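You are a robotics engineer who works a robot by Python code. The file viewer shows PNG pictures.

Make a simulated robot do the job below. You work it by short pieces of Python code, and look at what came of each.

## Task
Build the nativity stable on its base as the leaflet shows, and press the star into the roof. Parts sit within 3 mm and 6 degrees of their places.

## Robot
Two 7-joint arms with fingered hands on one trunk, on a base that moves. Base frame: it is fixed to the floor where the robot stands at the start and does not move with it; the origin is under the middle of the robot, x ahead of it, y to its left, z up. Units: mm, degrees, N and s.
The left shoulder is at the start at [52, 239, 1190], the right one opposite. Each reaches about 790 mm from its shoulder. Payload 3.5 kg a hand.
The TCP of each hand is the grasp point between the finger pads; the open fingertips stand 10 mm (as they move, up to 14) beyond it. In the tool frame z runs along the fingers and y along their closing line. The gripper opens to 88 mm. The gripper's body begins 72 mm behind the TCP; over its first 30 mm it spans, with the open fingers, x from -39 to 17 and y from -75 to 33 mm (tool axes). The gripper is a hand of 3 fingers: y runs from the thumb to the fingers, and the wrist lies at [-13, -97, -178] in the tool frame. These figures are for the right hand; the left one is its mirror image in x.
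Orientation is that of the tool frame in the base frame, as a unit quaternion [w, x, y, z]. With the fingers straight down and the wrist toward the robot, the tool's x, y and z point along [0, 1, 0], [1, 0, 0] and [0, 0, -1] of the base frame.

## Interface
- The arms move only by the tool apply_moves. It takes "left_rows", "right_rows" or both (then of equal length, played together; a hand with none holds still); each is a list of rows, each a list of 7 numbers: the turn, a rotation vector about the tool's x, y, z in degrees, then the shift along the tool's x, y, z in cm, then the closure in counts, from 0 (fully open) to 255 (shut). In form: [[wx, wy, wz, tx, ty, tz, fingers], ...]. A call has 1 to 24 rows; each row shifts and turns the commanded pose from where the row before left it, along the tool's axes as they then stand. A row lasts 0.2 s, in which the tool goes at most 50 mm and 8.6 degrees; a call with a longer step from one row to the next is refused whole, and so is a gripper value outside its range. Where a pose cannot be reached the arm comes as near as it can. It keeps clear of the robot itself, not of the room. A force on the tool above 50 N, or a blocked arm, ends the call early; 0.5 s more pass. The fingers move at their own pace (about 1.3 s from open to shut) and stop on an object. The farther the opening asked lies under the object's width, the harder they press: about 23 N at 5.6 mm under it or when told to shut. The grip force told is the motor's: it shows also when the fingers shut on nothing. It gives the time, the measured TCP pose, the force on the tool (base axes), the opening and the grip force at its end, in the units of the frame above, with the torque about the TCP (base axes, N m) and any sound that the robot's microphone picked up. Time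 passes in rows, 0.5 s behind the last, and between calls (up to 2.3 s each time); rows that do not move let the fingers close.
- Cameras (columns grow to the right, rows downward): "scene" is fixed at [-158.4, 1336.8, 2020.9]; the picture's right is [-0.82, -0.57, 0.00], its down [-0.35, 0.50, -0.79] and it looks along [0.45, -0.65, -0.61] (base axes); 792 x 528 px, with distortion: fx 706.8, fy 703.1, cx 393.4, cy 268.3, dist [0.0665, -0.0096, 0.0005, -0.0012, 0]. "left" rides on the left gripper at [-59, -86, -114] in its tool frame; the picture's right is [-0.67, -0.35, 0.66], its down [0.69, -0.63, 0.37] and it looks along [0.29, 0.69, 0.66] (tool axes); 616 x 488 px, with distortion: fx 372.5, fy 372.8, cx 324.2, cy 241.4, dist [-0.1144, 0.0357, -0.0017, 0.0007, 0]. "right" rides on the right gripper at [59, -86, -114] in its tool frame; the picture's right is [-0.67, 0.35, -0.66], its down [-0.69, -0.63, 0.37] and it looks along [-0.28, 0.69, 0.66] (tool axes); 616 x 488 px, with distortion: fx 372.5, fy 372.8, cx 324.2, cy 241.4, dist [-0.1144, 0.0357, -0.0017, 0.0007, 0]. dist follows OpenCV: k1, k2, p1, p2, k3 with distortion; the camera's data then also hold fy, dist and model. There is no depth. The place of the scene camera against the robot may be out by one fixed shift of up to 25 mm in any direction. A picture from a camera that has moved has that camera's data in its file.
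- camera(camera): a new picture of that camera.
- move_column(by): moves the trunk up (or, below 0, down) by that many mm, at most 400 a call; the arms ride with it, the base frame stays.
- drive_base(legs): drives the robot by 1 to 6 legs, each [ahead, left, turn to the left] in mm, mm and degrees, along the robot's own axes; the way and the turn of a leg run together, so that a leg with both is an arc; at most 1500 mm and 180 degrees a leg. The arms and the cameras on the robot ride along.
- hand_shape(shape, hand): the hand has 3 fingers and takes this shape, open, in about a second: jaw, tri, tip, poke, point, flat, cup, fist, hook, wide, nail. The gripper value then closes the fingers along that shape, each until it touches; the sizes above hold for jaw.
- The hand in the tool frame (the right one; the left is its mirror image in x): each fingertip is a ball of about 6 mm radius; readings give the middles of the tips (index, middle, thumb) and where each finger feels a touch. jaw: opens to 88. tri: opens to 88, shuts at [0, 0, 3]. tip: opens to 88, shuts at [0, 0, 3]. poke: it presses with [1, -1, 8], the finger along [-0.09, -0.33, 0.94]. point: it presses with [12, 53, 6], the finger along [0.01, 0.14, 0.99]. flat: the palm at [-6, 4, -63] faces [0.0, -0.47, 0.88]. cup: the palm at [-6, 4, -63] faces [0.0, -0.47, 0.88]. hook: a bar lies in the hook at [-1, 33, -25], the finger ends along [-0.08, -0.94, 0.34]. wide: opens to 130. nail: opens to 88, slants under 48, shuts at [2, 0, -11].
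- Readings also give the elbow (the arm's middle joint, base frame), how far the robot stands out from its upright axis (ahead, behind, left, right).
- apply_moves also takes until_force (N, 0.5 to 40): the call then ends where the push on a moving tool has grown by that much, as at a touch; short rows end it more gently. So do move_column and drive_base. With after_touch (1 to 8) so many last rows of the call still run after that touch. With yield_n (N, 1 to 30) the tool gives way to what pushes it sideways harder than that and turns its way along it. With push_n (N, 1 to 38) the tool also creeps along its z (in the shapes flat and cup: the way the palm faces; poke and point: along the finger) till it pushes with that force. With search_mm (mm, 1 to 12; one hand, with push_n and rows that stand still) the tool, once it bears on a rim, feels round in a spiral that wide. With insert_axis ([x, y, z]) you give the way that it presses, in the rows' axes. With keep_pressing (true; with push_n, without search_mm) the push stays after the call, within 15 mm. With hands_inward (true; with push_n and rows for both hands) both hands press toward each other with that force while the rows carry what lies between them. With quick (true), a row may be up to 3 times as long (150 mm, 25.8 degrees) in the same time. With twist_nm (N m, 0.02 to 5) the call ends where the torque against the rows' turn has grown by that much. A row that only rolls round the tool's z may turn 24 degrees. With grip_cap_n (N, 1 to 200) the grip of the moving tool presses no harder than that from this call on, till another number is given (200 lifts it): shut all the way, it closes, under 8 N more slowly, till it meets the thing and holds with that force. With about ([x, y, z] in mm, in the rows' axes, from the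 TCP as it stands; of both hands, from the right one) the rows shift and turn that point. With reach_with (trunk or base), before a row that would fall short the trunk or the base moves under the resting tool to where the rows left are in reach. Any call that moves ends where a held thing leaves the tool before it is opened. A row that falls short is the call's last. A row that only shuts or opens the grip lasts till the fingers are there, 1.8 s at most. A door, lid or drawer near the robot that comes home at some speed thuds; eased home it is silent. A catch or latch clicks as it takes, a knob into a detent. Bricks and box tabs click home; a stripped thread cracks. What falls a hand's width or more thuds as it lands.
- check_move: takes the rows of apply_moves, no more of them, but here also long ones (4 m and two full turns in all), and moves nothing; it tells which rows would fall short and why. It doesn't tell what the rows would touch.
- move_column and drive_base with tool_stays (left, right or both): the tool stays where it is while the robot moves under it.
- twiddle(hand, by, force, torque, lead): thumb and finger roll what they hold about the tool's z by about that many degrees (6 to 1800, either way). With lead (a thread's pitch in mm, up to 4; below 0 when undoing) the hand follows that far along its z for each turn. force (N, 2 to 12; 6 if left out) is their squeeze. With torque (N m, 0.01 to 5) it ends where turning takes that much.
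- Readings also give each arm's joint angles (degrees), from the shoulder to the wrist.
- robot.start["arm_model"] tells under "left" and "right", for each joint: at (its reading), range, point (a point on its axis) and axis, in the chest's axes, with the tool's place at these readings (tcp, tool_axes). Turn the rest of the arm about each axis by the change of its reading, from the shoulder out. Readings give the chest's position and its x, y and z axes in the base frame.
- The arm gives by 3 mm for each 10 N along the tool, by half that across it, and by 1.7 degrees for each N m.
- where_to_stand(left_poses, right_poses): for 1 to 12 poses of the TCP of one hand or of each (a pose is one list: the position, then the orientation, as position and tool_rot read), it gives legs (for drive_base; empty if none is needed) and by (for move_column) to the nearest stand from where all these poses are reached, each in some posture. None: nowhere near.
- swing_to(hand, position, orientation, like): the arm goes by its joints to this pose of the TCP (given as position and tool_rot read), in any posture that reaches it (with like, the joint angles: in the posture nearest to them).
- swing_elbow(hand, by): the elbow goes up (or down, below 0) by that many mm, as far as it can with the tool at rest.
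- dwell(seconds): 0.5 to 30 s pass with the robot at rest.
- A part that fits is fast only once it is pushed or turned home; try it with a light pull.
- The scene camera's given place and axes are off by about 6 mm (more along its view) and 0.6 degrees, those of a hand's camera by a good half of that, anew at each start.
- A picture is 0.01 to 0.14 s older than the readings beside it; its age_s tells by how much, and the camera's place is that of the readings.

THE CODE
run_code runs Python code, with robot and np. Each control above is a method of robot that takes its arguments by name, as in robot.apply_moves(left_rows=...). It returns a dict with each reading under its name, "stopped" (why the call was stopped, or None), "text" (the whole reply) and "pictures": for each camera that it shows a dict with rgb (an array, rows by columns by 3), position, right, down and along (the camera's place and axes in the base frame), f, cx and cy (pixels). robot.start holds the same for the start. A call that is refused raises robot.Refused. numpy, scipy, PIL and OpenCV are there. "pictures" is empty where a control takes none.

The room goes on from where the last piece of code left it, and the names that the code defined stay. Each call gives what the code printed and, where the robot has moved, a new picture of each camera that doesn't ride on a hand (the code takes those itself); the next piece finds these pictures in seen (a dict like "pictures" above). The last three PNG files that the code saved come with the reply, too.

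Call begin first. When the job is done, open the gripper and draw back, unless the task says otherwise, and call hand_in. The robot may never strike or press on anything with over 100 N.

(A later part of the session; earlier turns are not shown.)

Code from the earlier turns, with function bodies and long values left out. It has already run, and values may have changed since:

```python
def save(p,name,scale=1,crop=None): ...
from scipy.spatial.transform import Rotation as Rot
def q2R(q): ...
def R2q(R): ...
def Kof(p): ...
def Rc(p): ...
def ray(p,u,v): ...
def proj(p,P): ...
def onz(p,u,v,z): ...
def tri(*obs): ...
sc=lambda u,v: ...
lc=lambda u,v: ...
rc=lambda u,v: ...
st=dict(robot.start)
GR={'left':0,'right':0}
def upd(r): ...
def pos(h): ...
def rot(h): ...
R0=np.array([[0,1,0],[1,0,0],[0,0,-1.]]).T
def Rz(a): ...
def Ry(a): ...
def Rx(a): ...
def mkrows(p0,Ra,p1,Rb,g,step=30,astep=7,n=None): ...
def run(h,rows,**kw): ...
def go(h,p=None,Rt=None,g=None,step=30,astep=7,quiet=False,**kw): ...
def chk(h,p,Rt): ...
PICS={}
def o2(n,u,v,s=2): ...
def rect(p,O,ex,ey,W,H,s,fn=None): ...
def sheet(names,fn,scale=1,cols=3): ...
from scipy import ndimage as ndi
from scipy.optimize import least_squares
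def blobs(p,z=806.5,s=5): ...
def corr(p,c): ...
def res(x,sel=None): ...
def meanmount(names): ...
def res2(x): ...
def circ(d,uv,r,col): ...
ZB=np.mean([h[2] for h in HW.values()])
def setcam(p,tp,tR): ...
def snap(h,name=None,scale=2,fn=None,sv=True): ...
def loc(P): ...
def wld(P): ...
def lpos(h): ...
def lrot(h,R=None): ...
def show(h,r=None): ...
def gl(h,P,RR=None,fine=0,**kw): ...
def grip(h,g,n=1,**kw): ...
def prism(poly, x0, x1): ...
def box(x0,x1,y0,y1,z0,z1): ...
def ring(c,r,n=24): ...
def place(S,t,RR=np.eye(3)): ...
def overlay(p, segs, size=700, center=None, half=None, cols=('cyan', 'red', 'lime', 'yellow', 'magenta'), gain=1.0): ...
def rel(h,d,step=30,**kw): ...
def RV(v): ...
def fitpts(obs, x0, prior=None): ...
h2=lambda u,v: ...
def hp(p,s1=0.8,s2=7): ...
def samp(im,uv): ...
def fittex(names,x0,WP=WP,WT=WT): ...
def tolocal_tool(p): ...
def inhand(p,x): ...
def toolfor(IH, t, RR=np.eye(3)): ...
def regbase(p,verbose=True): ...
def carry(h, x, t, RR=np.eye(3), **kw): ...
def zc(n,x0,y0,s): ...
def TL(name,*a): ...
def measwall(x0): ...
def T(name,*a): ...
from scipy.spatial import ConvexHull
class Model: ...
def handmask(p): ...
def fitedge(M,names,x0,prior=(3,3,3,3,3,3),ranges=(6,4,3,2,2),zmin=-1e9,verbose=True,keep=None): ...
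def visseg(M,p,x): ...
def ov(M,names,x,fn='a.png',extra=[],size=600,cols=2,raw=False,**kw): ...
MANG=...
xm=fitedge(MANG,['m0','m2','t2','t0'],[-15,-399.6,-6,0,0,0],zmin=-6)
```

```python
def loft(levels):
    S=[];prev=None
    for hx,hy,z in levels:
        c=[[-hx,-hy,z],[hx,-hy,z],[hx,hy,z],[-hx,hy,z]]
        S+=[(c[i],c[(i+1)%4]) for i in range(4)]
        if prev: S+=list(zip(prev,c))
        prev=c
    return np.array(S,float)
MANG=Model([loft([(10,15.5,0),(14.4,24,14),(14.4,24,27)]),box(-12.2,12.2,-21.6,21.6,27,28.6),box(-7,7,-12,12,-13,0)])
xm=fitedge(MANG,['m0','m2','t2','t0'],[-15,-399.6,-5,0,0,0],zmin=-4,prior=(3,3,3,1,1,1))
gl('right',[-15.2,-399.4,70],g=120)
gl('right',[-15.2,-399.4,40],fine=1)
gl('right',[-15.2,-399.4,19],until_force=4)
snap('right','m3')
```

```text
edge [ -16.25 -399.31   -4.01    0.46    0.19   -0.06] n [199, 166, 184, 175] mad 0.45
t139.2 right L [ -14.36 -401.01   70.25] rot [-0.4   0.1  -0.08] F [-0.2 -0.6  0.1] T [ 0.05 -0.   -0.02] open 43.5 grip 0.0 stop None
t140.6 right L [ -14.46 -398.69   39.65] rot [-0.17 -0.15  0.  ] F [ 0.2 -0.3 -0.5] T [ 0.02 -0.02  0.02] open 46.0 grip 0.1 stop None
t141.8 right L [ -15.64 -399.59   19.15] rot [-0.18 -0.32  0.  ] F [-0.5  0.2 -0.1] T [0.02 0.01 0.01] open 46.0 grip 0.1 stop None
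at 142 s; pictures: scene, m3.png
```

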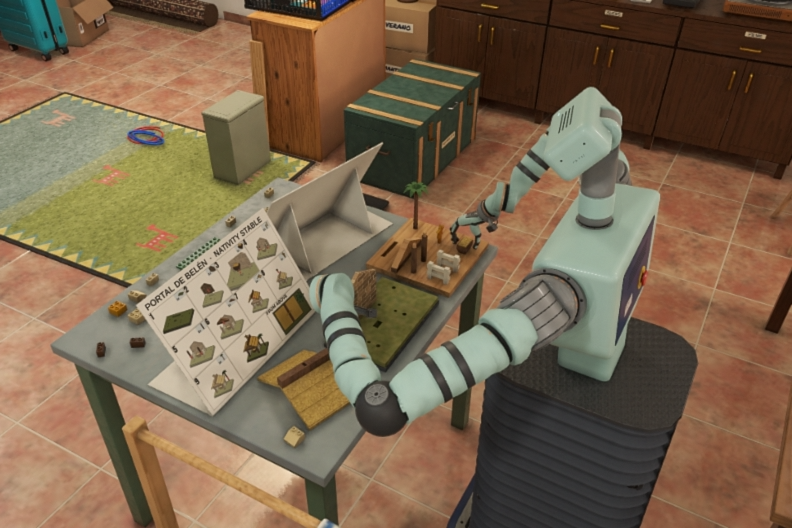

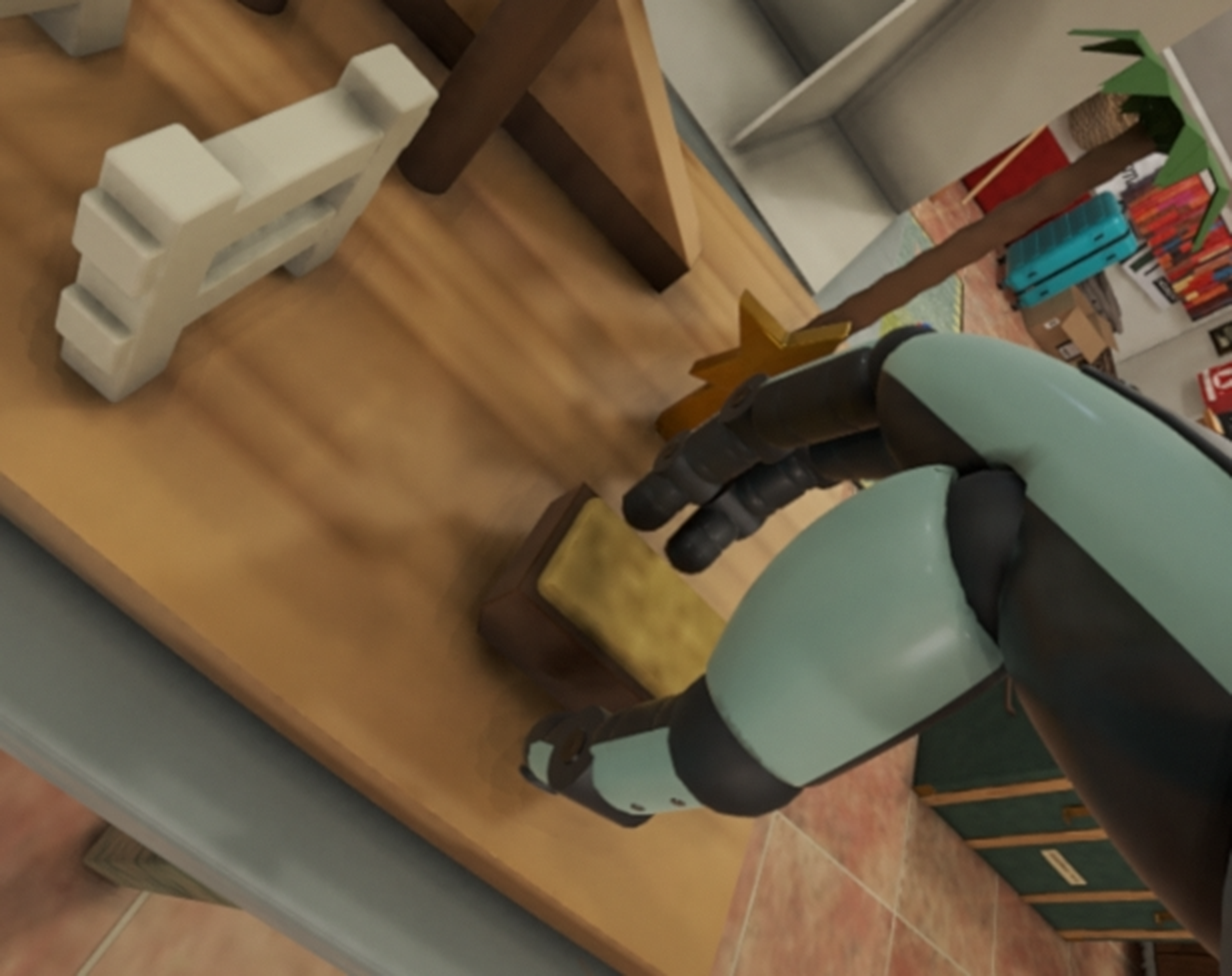

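```python
xm=fitedge(MANG,['m3'],xm,zmin=-4,prior=(2,2,.3,.3,.3,1))
print(loc(PICS['m3']['tp']))
grip('right',165,2)
grip('right',255,3,grip_cap_n=15)
rel('right',[0,0,20],step=4,until_force=8)
rel('right',[0,0,25],step=10)
p=snap('right','m4',sv=False)
xm2=fitedge(MANG,['m4'],xm+[0,0,loc(p['tp'])[2]-19.1,0,0,0],prior=(2,2,1,3,3,3))
IH=inhand(p,xm2);print(IH[0],np.degrees(Rot.from_matrix(R0@IH[1]).as_rotvec()))
ov(MANG,['m4'],xm2,gain=1.4,raw=True)
```

```text
edge [ -19.1  -399.05   -0.27   -1.33    0.25   -0.66] n [111] mad 0.33
[ -15.38 -399.48   19.02]
t143.1 right L [ -15.93 -399.47   19.25] rot [-0.18 -0.32  0.  ] F [-0.1  0.3  1. ] T [0.03 0.01 0.  ] open 32.2 grip 0.1 stop None
    {'left_mean force': [0.05, 0.11, 0.16], 'right_mean force': [0.09, 0.11, -0.06]}
    tips [[6.3, 20.2, 3.3], [-7.3, 21.9, 3.2], [0.1, -22.0, 1.7]]
t144.4 right L [ -15.93 -399.47   19.15] rot [-0.17 -0.15  0.  ] F [ 0.1 -0.3 -0.4] T [-0.01  0.01 -0.01] open 25.4 grip 14.6 stop None
    {'left_mean force': [-0.01, -0.18, -0.14], 'right_mean force': [0.29, -0.12, 0.17], 'right_touch': [[7.6, 15.5, 2.8], [-7.7, 14.6, 3.0], [0.3, -14.8, 1.6]]}
    tips [[7.6, 18.0, 3.1], [-8.4, 19.6, 3.1], [0.4, -19.6, 2.1]]
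t145.8 right L [ -15.41 -399.21   39.85] rot [-0.18 -0.32  0.  ] F [ 0.1 -0.7 -0.2] T [-0.02 -0.02  0.01] open 24.8 grip 14.7 stop None
    {'right_touch': [[7.1, 15.6, 2.7], [-7.0, 14.8, 2.8], [0.1, -15.8, 1.8]]}
t146.9 right L [ -15.35 -399.72   63.35] rot [-0.18 -0.32  0.  ] F [-0.3  0.1  0.2] T [ 0.01 -0.01 -0.02] open 24.8 grip 14.5 stop None
    {'right_touch': [[8.1, 15.0, 2.7], [-7.2, 14.9, 3.4], [-0.5, -15.0, 1.9]]}
edge [ -21.27 -398.59   45.98   -1.26    0.17    0.1 ] n [131] mad 0.48
[ 0.71 -6.02 17.87] [-1.07  0.43  0.11]
at 147 s; pictures: scene, a.png
```

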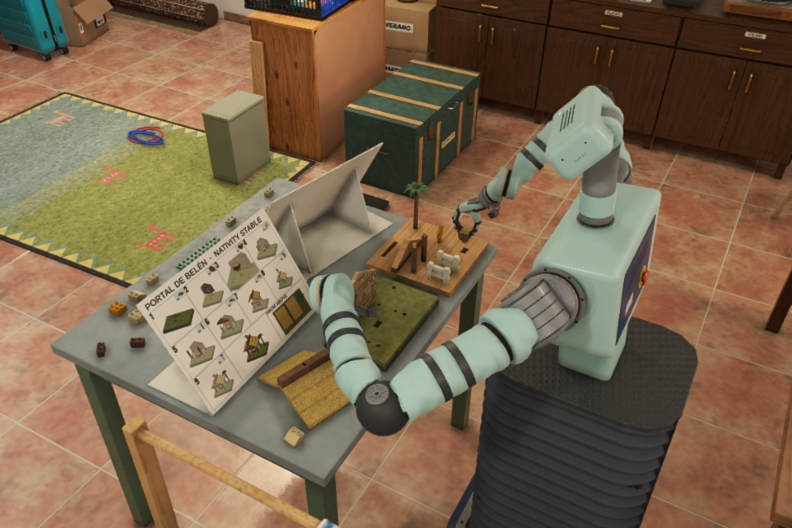

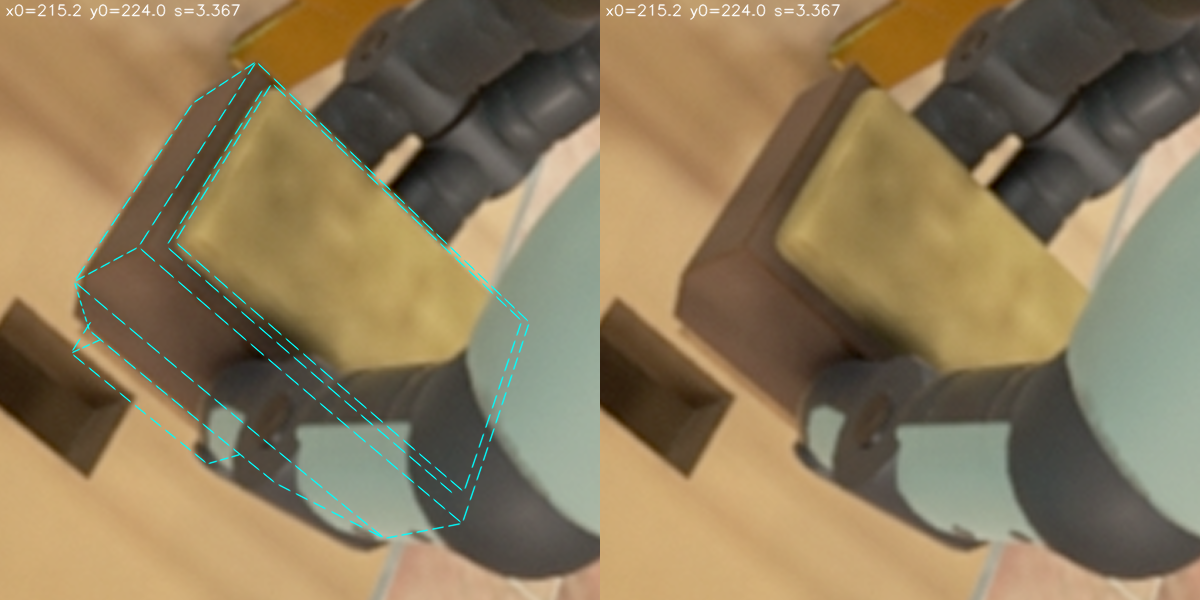

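```python
rel('right',[0,0,70],step=25)
gl('right',[0,-60,135],step=30)
gl('right',[15,0,90],step=20)
gl('right',[15,0,60],step=15)
gl('right',[40.3,0,52],until_force=3)
gl('right',[40.3,0,52])
snap('right','m5');snap('left','m6');regbase('m5');regbase('m6');
```

```text
t147.9 right L [ -15.31 -400.42  133.65] rot [-0.18 -0.32  0.  ] F [0.2 0.7 0.5] T [-0.04 -0.01  0.01] open 24.7 grip 14.8 stop None
    {'right_touch': [[8.0, 15.7, 2.6], [-6.7, 15.4, 2.7], [0.1, -15.1, 1.3]]}
t151.4 right L [  0.47 -57.69 137.45] rot [ 0.09  0.24 -0.08] F [-0.4  0.   0.3] T [-0.03  0.01  0.04] open 24.5 grip 15.2 stop None
    {'right_touch': [[8.5, 15.0, 3.1], [-6.3, 14.7, 2.4], [-0.3, -15.2, 1.1]]}
t152.7 right L [16.29 -1.16 88.35] rot [-0.07  0.25 -0.08] F [-0.5 -0.2 -0.8] T [ 0.01 -0.    0.  ] open 24.5 grip 15.1 stop None
    {'right_touch': [[7.9, 15.0, 2.7], [-6.8, 14.9, 2.9], [0.5, -15.0, 1.7]]}
t153.4 right L [15.09  0.05 60.25] rot [ 0.15 -0.17  0.24] F [-0.2  0.5 -0.3] T [-0.01 -0.03 -0.03] open 24.5 grip 14.9 stop None
    {'right_touch': [[8.0, 15.0, 2.8], [-6.9, 15.0, 2.7], [-0.2, -15.1, 1.8]]}
t154.9 right L [38.57  1.1  51.25] rot [-0.16  0.01 -0.08] F [-0.1 -0.3 -1. ] T [ 0.02 -0.01 -0.04] open 24.5 grip 15.0 stop None
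    {'right_touch': [[7.8, 14.8, 2.9], [-7.4, 14.7, 3.8], [-0.1, -14.8, 2.3]]}
t155.5 right L [40.68 -2.3  50.45] rot [-0.16  0.01 -0.24] F [ 0.   0.3 -0.2] T [-0.01 -0.03 -0.01] open 24.5 grip 15.0 stop None
    {'right_touch': [[8.2, 15.3, 2.3], [-7.0, 15.1, 3.2], [-0.1, -15.0, 1.9]]}
holes [('palm', [0.2, -2.0]), ('fLb', [0.5, -0.7]), ('fRf', [-0.1, -1.4]), ('fLf', [0.2, -0.7]), ('pL', [-0.1, -0.7])]
  reg shift [ 0.37  0.82 -0.95 -0.05  0.06  0.06]
holes [('fRf', [0.3, -1.6]), ('fLf', [0.4, -1.2]), ('pR', [0.2, -1.5]), ('pL', [0.1, -1.2])]
  reg shift [-0.09  0.7  -0.48  0.04  0.02  0.01]
at 155 s; pictures: scene, m5.png, m6.png
```

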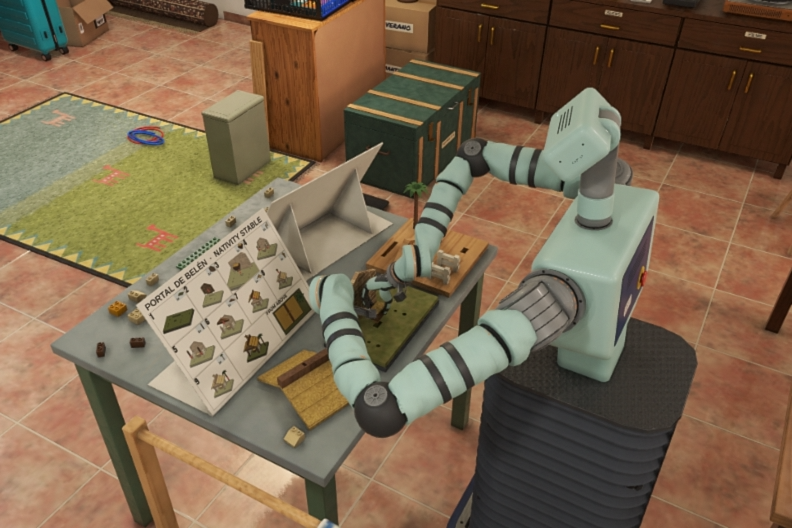

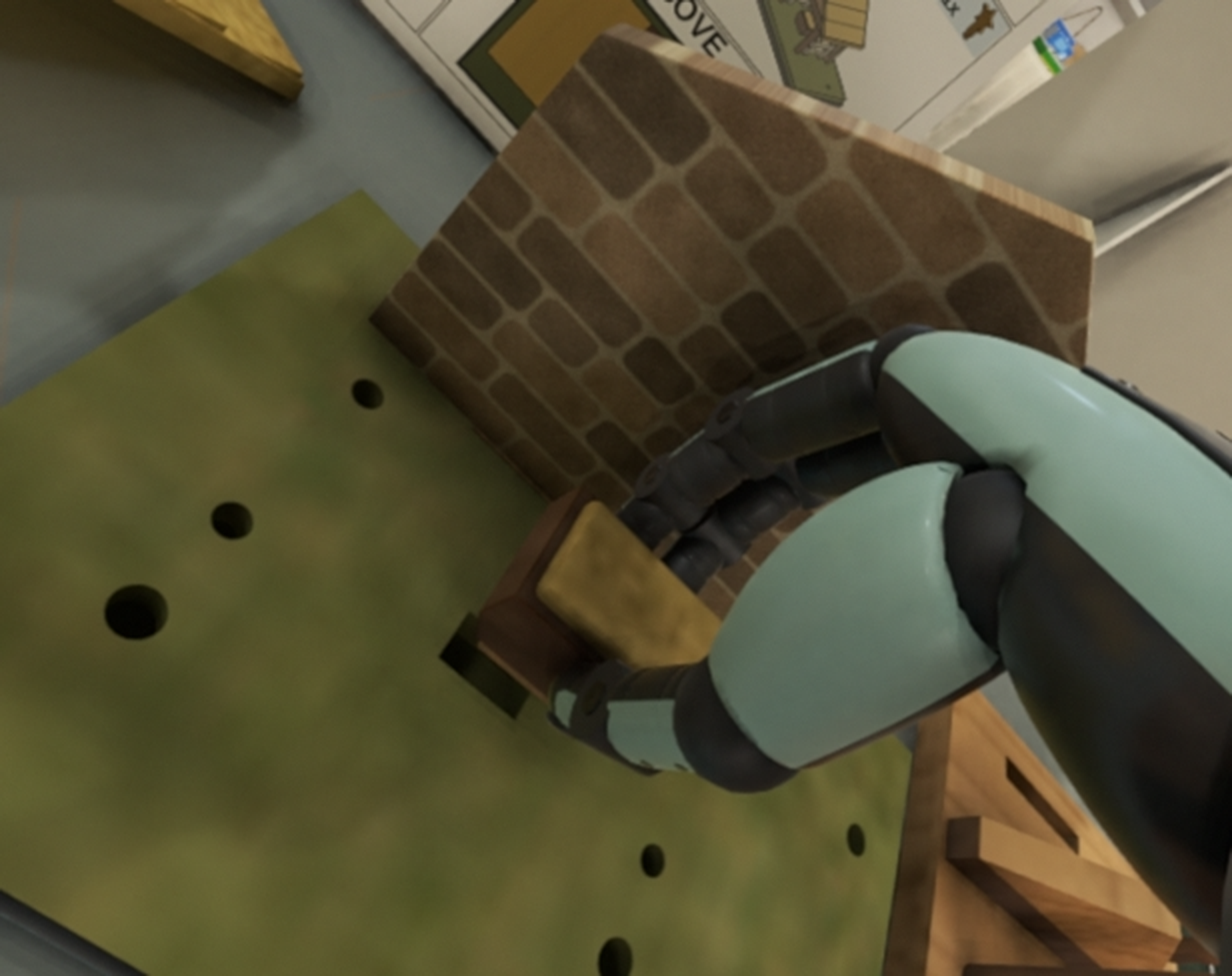

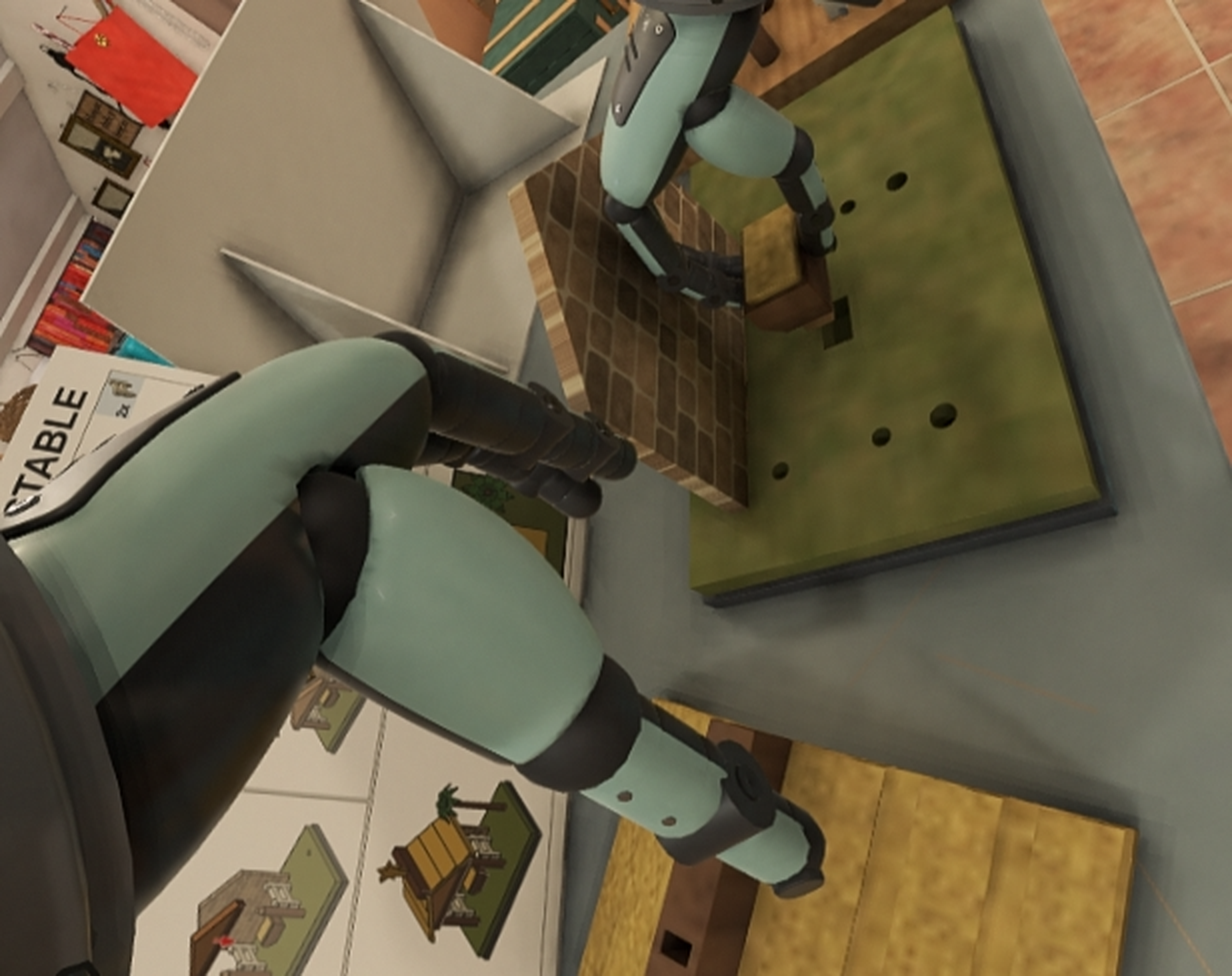

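```python
MANG=Model([loft([(12.5,16,0),(15.1,24.8,14.5),(15.1,24.8,28.2)]),box(-12.7,12.7,-22.3,22.3,28.2,30.3),box(-7,7,-12,12,-13,0)])
xm=fitedge(MANG,['m5','m6'],[40.5,-1,27,0,0,0],prior=(2,2,3,2,2,2),keep=lambda P:P[:,2]>13)
print(loc(PICS['m5']['tp']))
MS=box(40.3-7.35,40.3+7.35,-12.35,12.35,0,0)
ov(MANG,['m5','m6'],xm,gain=1.6,raw=True,extra=[MS],size=700)
```

```text
edge [37.03 -2.54 27.3  -1.16  6.69 -1.47] n [113, 135] mad 0.57
[41.9  -1.14 50.26]
at 155 s; pictures: a.png
```

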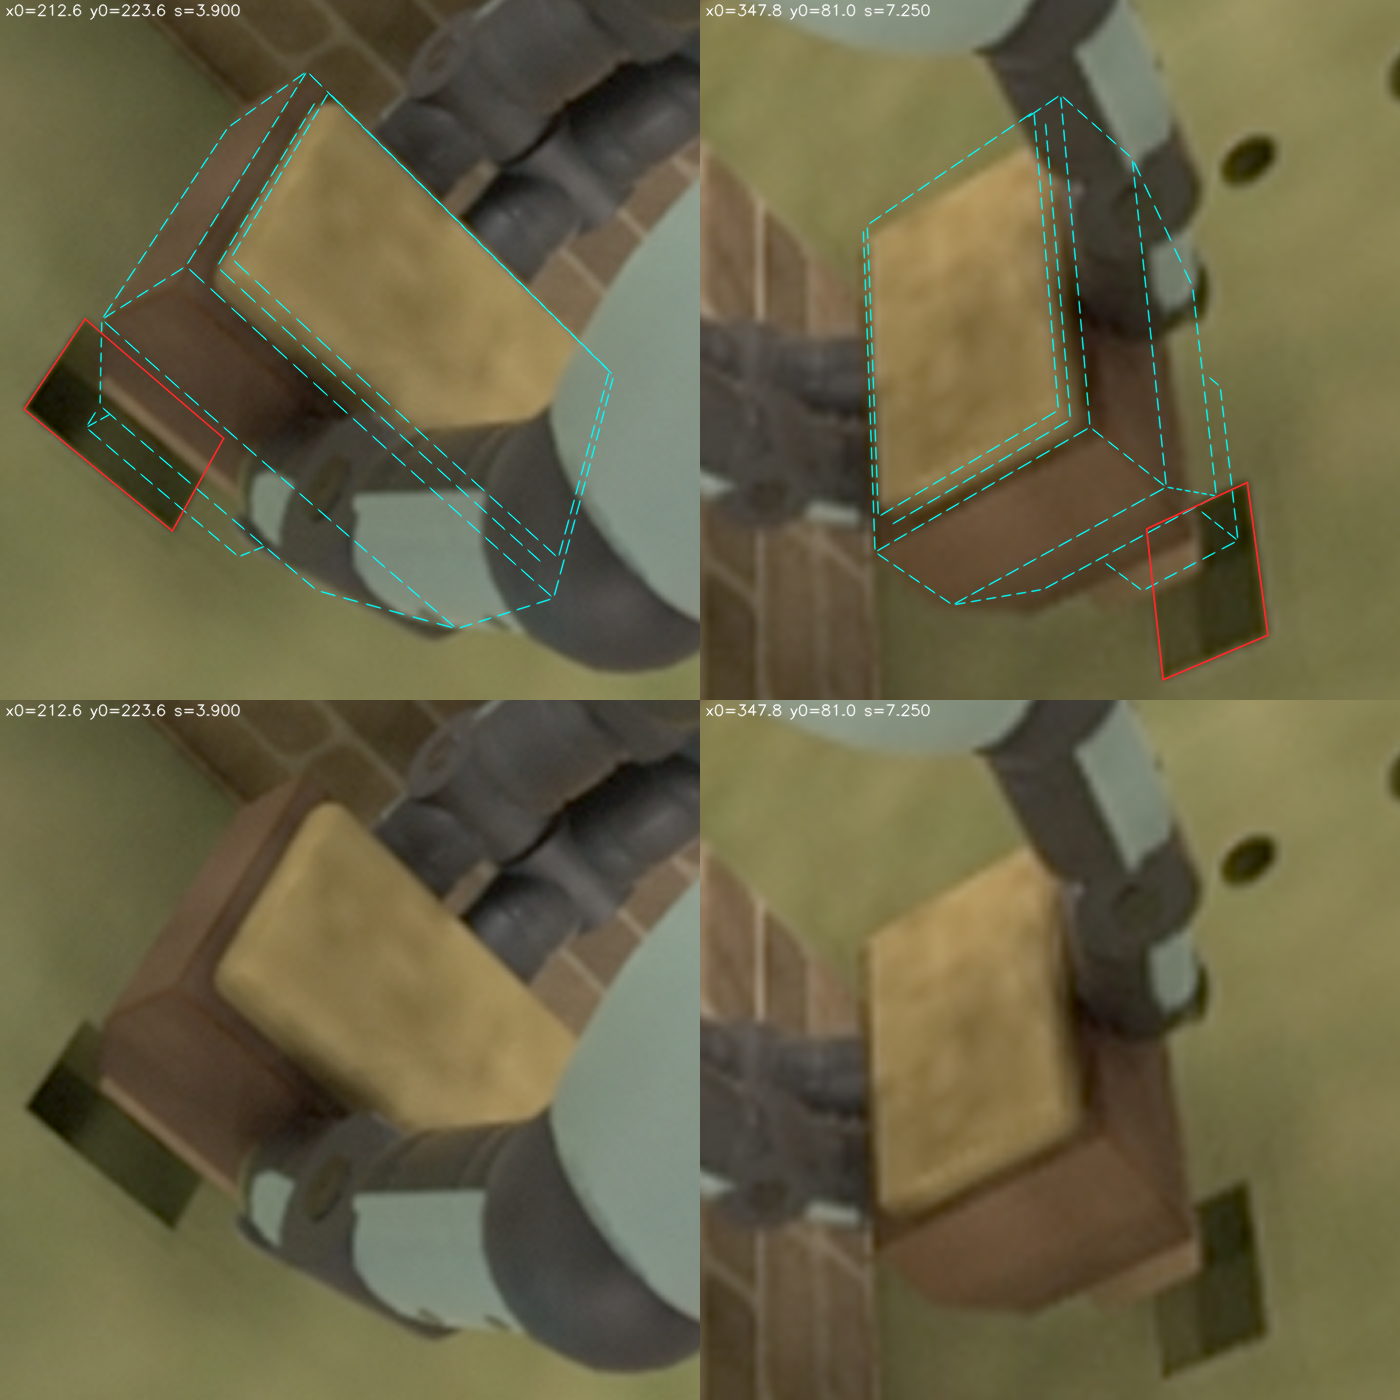

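```python
A=zc('m5',212.6,223.6,3.9);B=zc('m6',347.8,81.0,7.25)
a=TL('tab front-left',A(100,382),B(500,568))
TL('rim near-left',A(182,285),B(403,435))
TL('rim far-left',A(308,74),B(175,550))
TL('band near-left',A(104,318),B(462,505))
TL('band far-left',A(240,118),B(255,603))
def onzl(o,z): return loc(onz(o[0],o[1],o[2],z+ZB))
print(onzl(B(422,603),a[2]),onzl(A(238,495),a[2]))
```

```text
tab front-left   L [34.31 10.74 14.63]  e [0.09 0.09]
rim near-left    L [26.51 21.29 52.7 ]  e [0.15 0.15]
rim far-left     L [56.01 21.94 52.73]  e [0.01 0.01]
band near-left   L [26.81 21.64 39.09]  e [0. 0.]
band far-left    L [54.39 22.23 40.42]  e [0.99 0.99]
[44.97 10.8  14.63] [ 34.75 -11.3   14.63]
at 155 s; pictures: none, as the robot has not moved
```

```python
carry('right',np.array([41.2,-1.2,14.6,0,0,1.1]),[40.3,0,6],step=3)
snap('right','m5',sv=False);snap('left','m6',sv=False);regbase('m5');regbase('m6');print(loc(PICS['m5']['tp']))
TAB=box(40.3-6.9,40.3+6.9,-11.8,11.8,6,18)
sheet([overlay(n,[MS,TAB],center=[40,0,15],half=hh,gain=1.6) for n,hh in [('m5',70),('m6',40)]]+[overlay(n,[],center=[40,0,15],half=hh,gain=1.6) for n,hh in [('m5',70),('m6',40)]],'a.png',1,2)
```

```text
t156.3 right L [39.93  0.58 43.55] rot [-0.24  0.09 -0.89] F [-0.1  0.6 -0.5] T [-0.   -0.03 -0.02] open 24.0 grip 14.9 stop None
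    {'right_touch': [[6.7, 15.2, 4.0], [-7.4, 15.3, 3.4], [0.9, -14.8, 2.2]]}
holes [('palm', [0.4, -0.4]), ('fLb', [0.7, 0.6]), ('fRf', [0.0, 0.0]), ('fLf', [0.2, 0.6]), ('pL', [-0.0, 0.6])]
  reg shift [ 0.38 -0.44 -0.89 -0.11  0.1  -0.  ]
holes [('fLf', [0.5, -1.1]), ('pR', [0.3, -1.3]), ('pL', [0.3, -1.1])]
  reg shift [-0.22  0.68 -0.45  0.03  0.02  0.01]
[40.92  0.09 42.45]
at 156 s; pictures: scene, a.png
```

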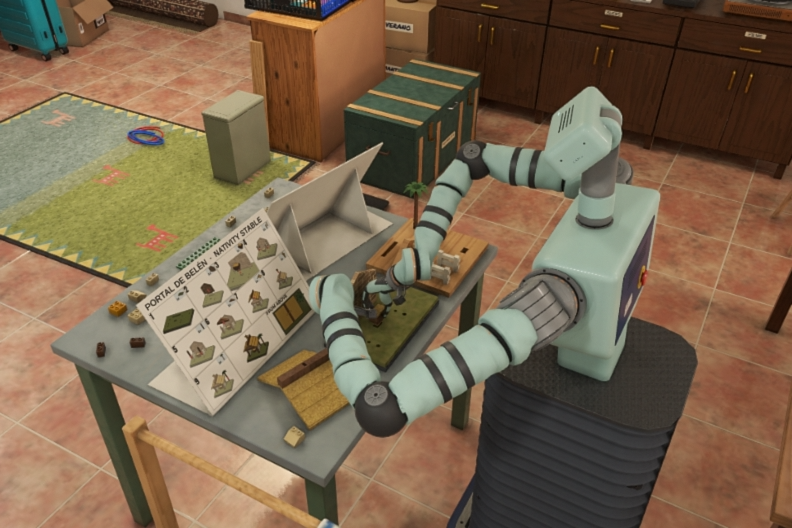

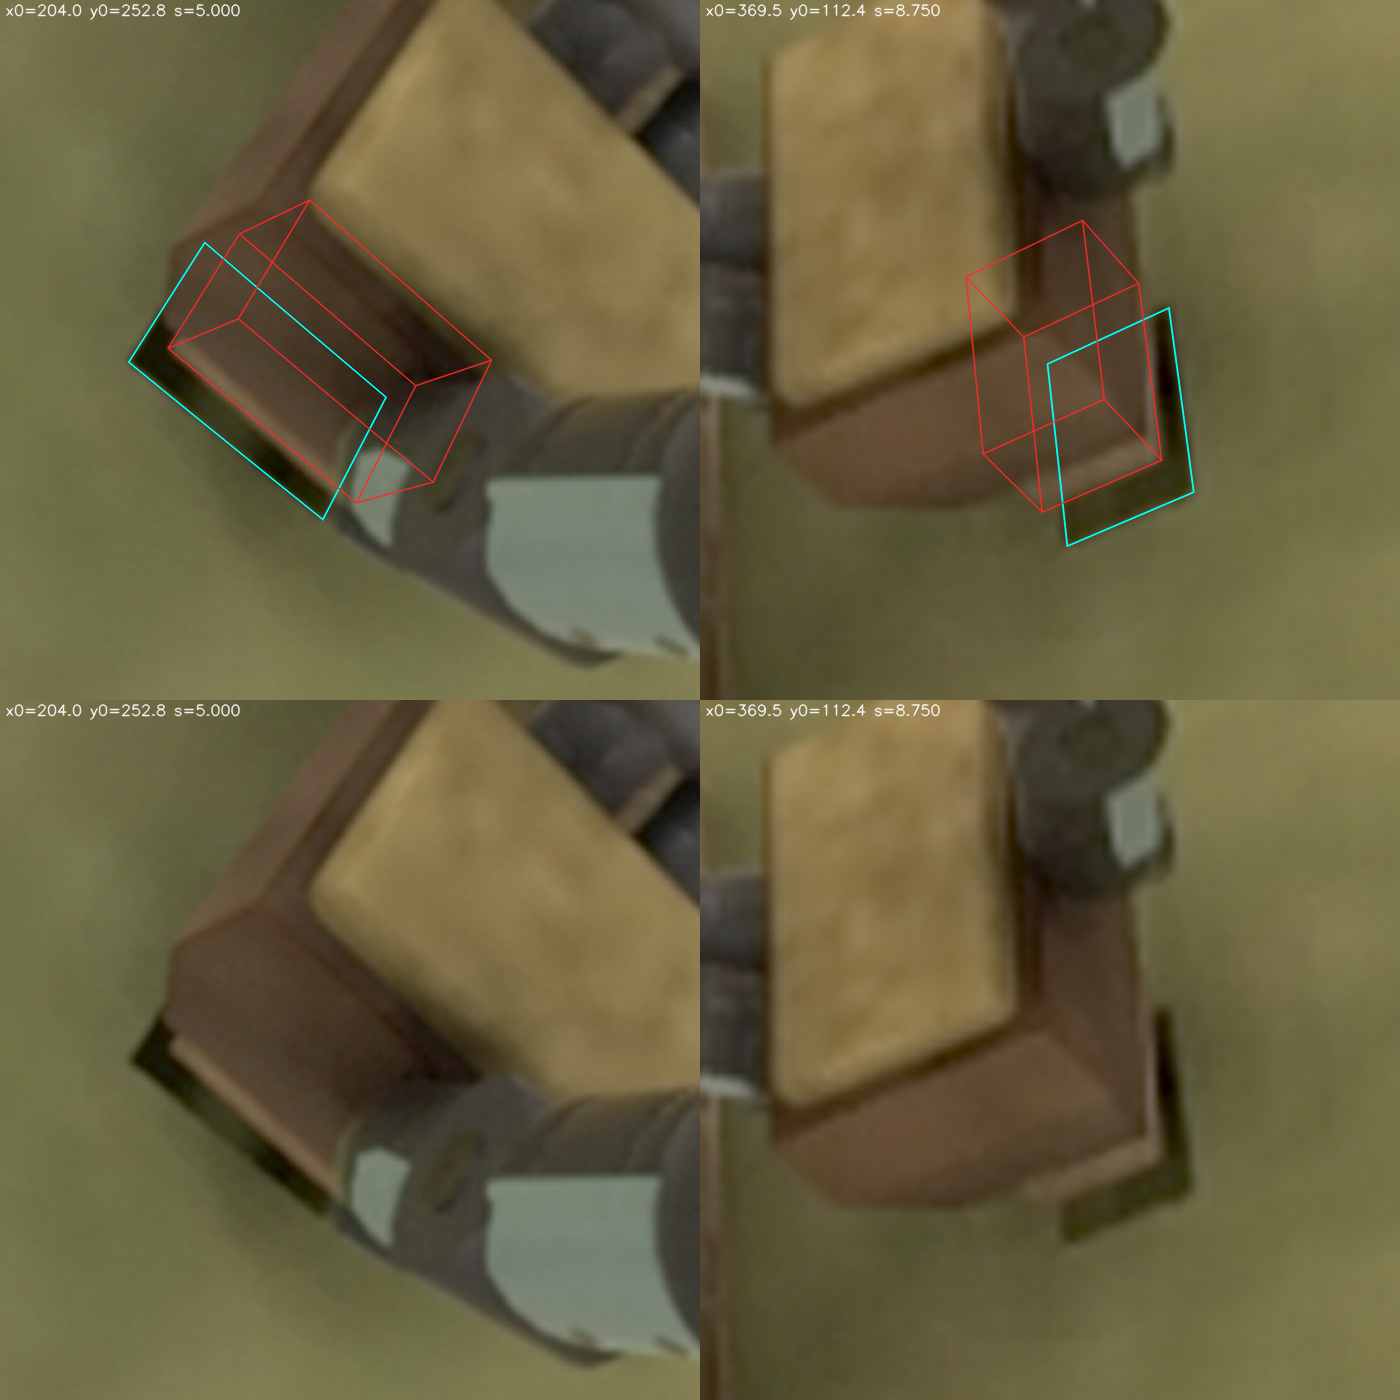

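```python
rel('right',[0,0,-24],step=2,until_force=5)
snap('right','m5',sv=False);snap('left','m6',sv=False);regbase('m5');regbase('m6');print(loc(PICS['m5']['tp']))
sheet([overlay(n,[],center=[40,0,15],half=hh,gain=1.6) for n,hh in [('m5',90),('m6',50)]],'a.png',1,2)
```

```text
t157.8 right L [41.17 -0.13 38.75] rot [-0.24  0.09 -0.89] F [-0.1  0.2  1.8] T [-0.   -0.05 -0.01] open 23.2 grip 15.0 stop stopped in row 5 (right hand): the force on the tool changed by as much as was asked; the commanded pose now lies on the row's line, as far along as the tool got
    {'right_touch': [[6.9, 16.2, 3.7], [-6.9, 14.9, 3.3], [-0.2, -15.5, 2.7]], 'stopped in row 5 (right hand)': "the force on the tool changed by as much as was asked; the commanded pose now lies on the row's line, as far along as the tool got"}
holes [('palm', [0.1, -1.2]), ('fRf', [-0.4, -0.8]), ('fLf', [-0.2, -0.1]), ('pL', [-0.5, -0.2])]
  reg shift [ 0.68  0.27 -0.81 -0.04  0.03 -0.03]
holes [('fLf', [0.3, -1.1]), ('pR', [0.2, -1.5]), ('pL', [0.1, -1.1])]
  reg shift [-0.09  0.6  -0.48  0.05  0.01  0.01]
[41.33  0.28 38.24]
at 158 s; pictures: scene, a.png
```

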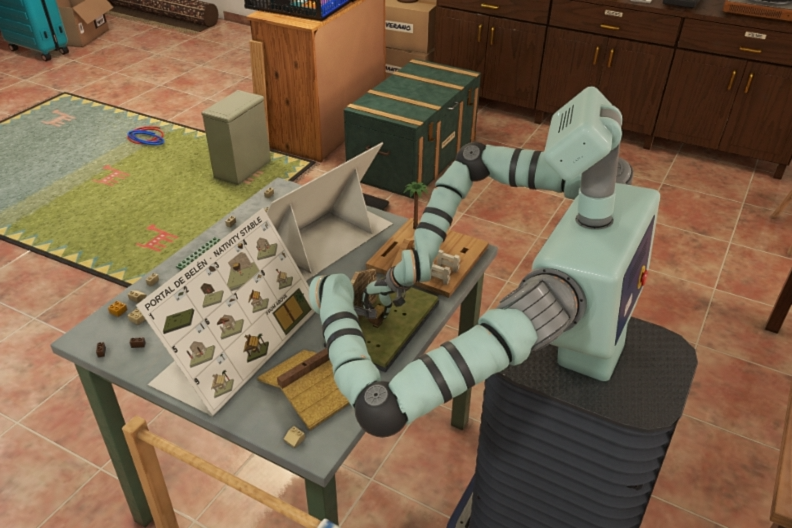

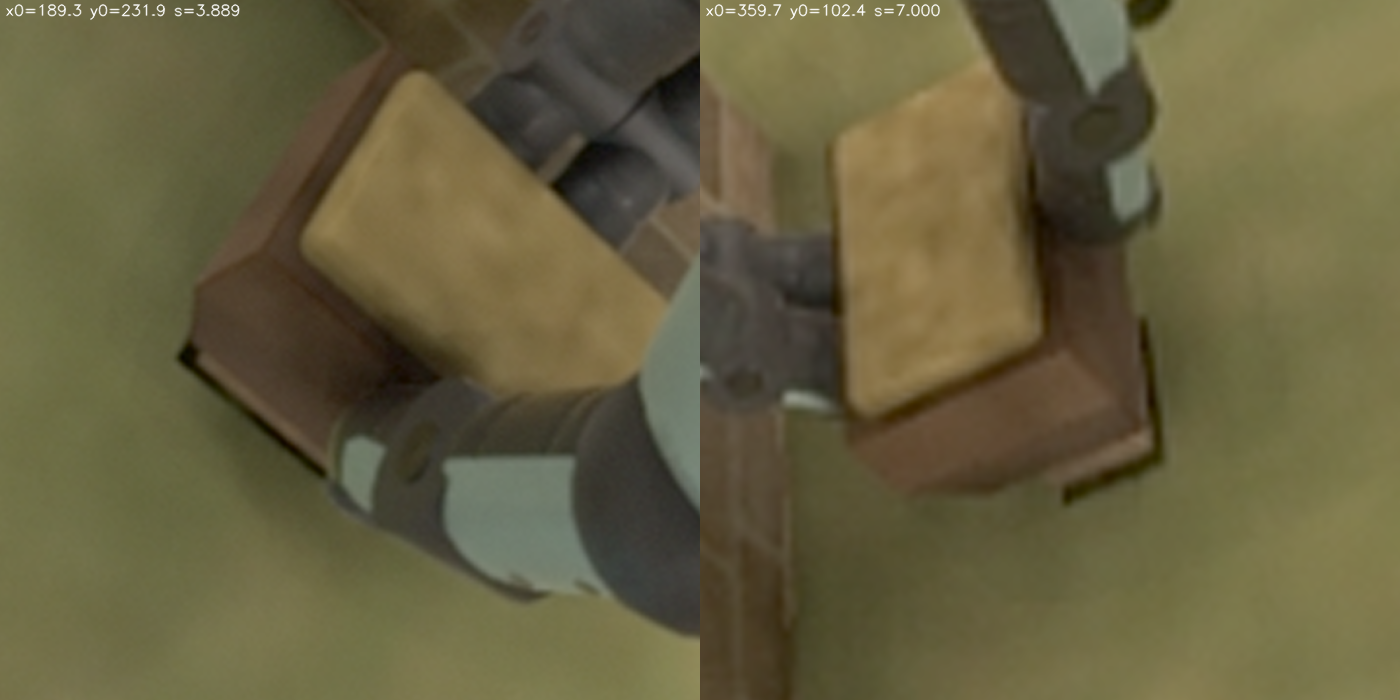

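```python
rel('right',[0,0,2]);rel('right',[-1.3,0.4,0])
rel('right',[0,0,-20],step=2,until_force=5)
snap('right','m5',sv=False);snap('left','m6',sv=False);regbase('m5');regbase('m6');print(loc(PICS['m5']['tp']))
sheet([overlay(n,[],center=[40,0,15],half=hh,gain=1.6) for n,hh in [('m5',90),('m6',50)]],'a.png',1,2)
```

```text
t158.2 right L [40.05 -0.34 40.65] rot [-0.24  0.09 -0.89] F [-0.3 -0.4  0. ] T [ 0.01 -0.   -0.02] open 23.1 grip 15.6 stop None
    {'right_touch': [[7.4, 14.8, 4.0], [-6.7, 14.7, 3.2], [-0.2, -15.2, 2.8]]}
t158.7 right L [39.36 -1.38 40.75] rot [-0.24  0.09 -0.89] F [-1.2  0.7 -1.1] T [-0.   -0.04  0.01] open 23.1 grip 15.6 stop None
    {'right_touch': [[5.8, 14.3, 3.4], [-7.2, 14.9, 2.7], [-0.4, -15.3, 2.7]]}
t160.0 right L [39.39 -0.98 38.35] rot [-0.16  0.01 -0.89] F [0.6 0.2 1.2] T [ 0.03 -0.01  0.  ] open 23.2 grip 15.5 stop stopped in row 4 (right hand): the force on the tool changed by as much as was asked; the commanded pose now lies on the row's line, as far along as the tool got
    {'right_touch': [[7.2, 15.7, 4.3], [-7.3, 15.2, 2.9], [-0.9, -14.7, 1.7]], 'stopped in row 4 (right hand)': "the force on the tool changed by as much as was asked; the commanded pose now lies on the row's line, as far along as the tool got"}
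holes [('palm', [0.6, -2.9]), ('fLb', [1.0, -1.4]), ('fRf', [0.1, -2.3]), ('fLf', [0.4, -1.4]), ('pL', [0.1, -1.5])]
  reg shift [ 0.19  1.58 -1.15 -0.11  0.11  0.02]
holes [('fLf', [0.3, -1.1]), ('pR', [0.1, -1.5]), ('pL', [0.1, -1.1])]
  reg shift [-0.03  0.61 -0.49  0.05  0.01  0.01]
[39.98  0.19 37.47]
at 160 s; pictures: scene, a.png
```

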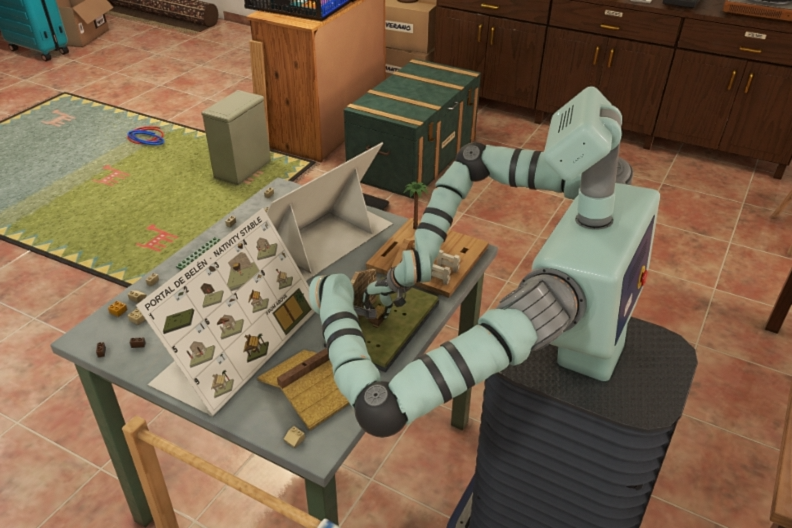

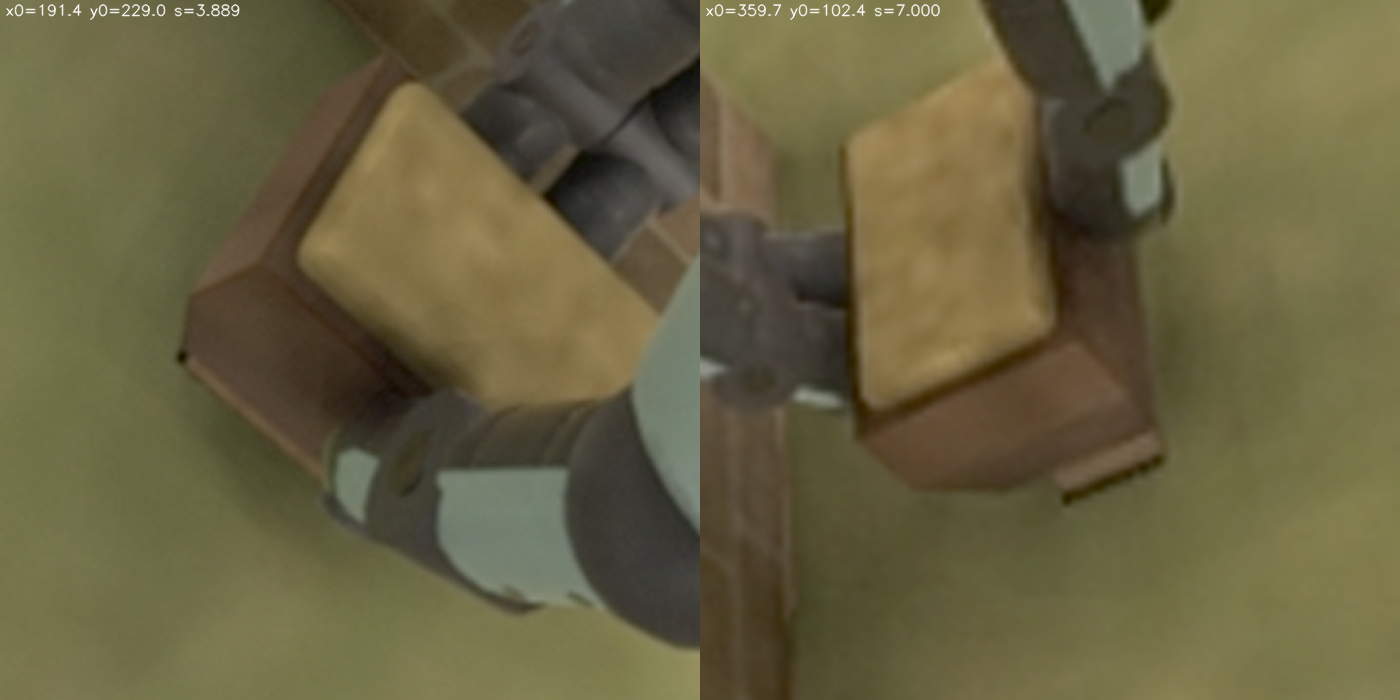

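```python
rel('right',[0,0,2]);rel('right',[0.4,1.3,0])
rel('right',[0,0,-20],step=2,until_force=5)
snap('right','m5',sv=False);snap('left','m6',sv=False);regbase('m5',0);regbase('m6',0);print(loc(PICS['m5']['tp']))
sheet([overlay(n,[],center=[40,0,15],half=hh,gain=1.6) for n,hh in [('m5',90),('m6',50)]],'a.png',1,2)
```

```text
t160.4 right L [38.69  0.18 39.85] rot [-0.16  0.01 -0.89] F [ 0.1 -0.7 -0.9] T [0.04 0.03 0.02] open 23.2 grip 14.8 stop None
    {'right_touch': [[7.0, 14.7, 4.6], [-7.8, 14.4, 4.2], [0.5, -14.9, 1.6]]}
t160.9 right L [38.47  1.11 40.25] rot [-0.24  0.09 -0.89] F [-1.2 -0.1 -0.6] T [ 0.02 -0.03 -0.03] open 23.2 grip 15.3 stop None
    {'right_touch': [[7.2, 15.4, 4.0], [-7.0, 14.6, 2.3], [-0.5, -15.2, 2.0]]}
t163.1 right L [39.25  0.84 27.05] rot [-0.24  0.09 -0.89] F [0.9 0.1 0.2] T [ 0.03 -0.05  0.  ] open 23.4 grip 14.5 stop stopped in row 8 (right hand): the force on the tool changed by as much as was asked; the commanded pose now lies on the row's line, as far along as the tool got
    {'right_touch': [[7.3, 15.4, 3.5], [-6.2, 15.3, 3.5], [0.1, -15.4, 2.3]], 'stopped in row 8 (right hand)': "the force on the tool changed by as much as was asked; the commanded pose now lies on the row's line, as far along as the tool got"}
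[40.42  1.44 26.48]
at 163 s; pictures: scene, a.png
```

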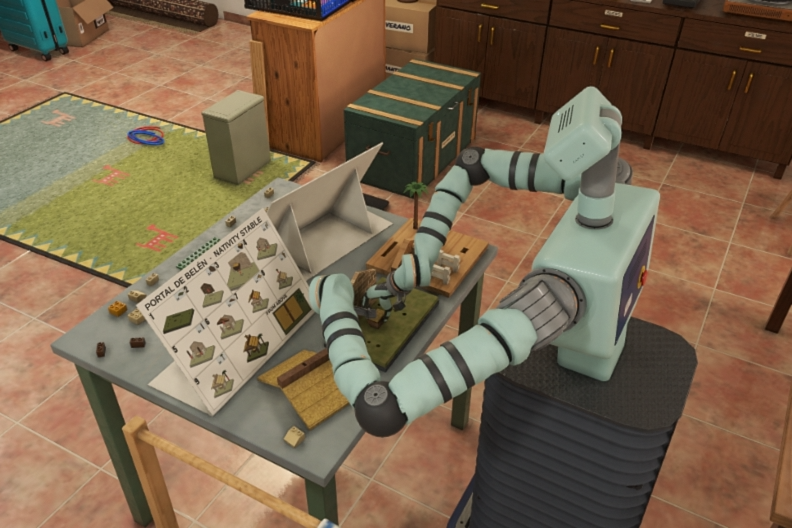

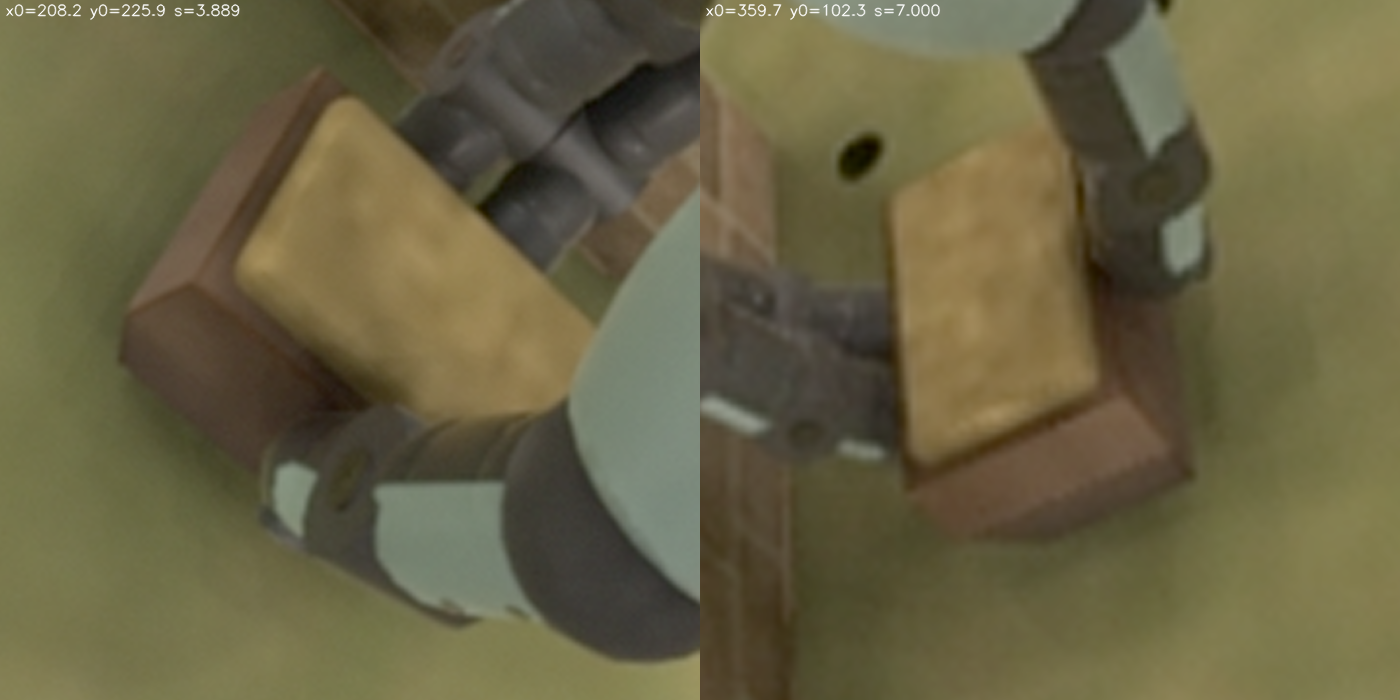

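```python
rel('right',[0,0,-6],step=1,until_force=9)
grip('right',140,3)
rel('right',[-4,0,25],step=8,until_force=5)
rel('right',[-15,0,40],step=15)
snap('right','m7');snap('left','m8',sv=False);regbase('m7');regbase('m8')
sheet([overlay(n,[place(MANG.parts[0],[40.3,0,0])],center=[40,0,15],half=hh,gain=1.6) for n,hh in [('m7',70),('m8',45)]],'a.png',1,2)
```

```text
t164.8 right L [39.2   1.35 26.55] rot [-0.24  0.09 -0.89] F [ 2.1 -0.2  1.9] T [ 0.07 -0.02  0.  ] open 23.5 grip 15.0 stop stopped in row 6 (right hand): the force on the tool changed by as much as was asked; the commanded pose now lies on the row's line, as far along as the tool got
    {'right_touch': [[7.0, 14.9, 3.7], [-6.8, 14.8, 3.6], [-0.7, -14.3, 3.2]], 'stopped in row 6 (right hand)': "the force on the tool changed by as much as was asked; the commanded pose now lies on the row's line, as far along as the tool got"}
t166.4 right L [39.71  1.5  25.75] rot [-0.24  0.09 -0.89] F [ 0.2 -0.6  0. ] T [-0.01  0.01 -0.03] open 40.0 grip 0.1 stop None
    {'left_mean force': [0.18, -0.12, -0.22], 'right_mean force': [0.38, -0.1, 0.63]}
    tips [[7.2, 25.8, 5.1], [-7.4, 26.4, 3.1], [0.8, -25.7, 2.3]]
t167.9 right L [36.57  1.17 51.25] rot [-0.24  0.09 -0.89] F [0.6 0.2 0.8] T [ 0.02 -0.03  0.  ] open 40.0 grip 0.1 stop None
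t168.9 right L [20.82  1.25 92.75] rot [-0.16  0.01 -0.89] F [0.3 0.3 0.5] T [0.   0.03 0.  ] open 40.0 grip 0.1 stop None
holes [('fLb', [0.5, -0.5]), ('fLf', [0.2, -0.5]), ('pR', [-0.0, -0.8]), ('pL', [0.0, -0.5])]
  reg shift [ 0.2   0.66 -0.54 -0.07  0.08  0.01]
holes [('palm', [0.5, -1.9]), ('fRf', [0.2, -1.3]), ('fLf', [0.3, -1.1]), ('pR', [0.1, -1.3]), ('pL', [0.1, -1.1])]
  reg shift [-0.02  0.68 -0.39  0.04  0.03  0.  ]
at 169 s; pictures: scene, m7.png, a.png
```

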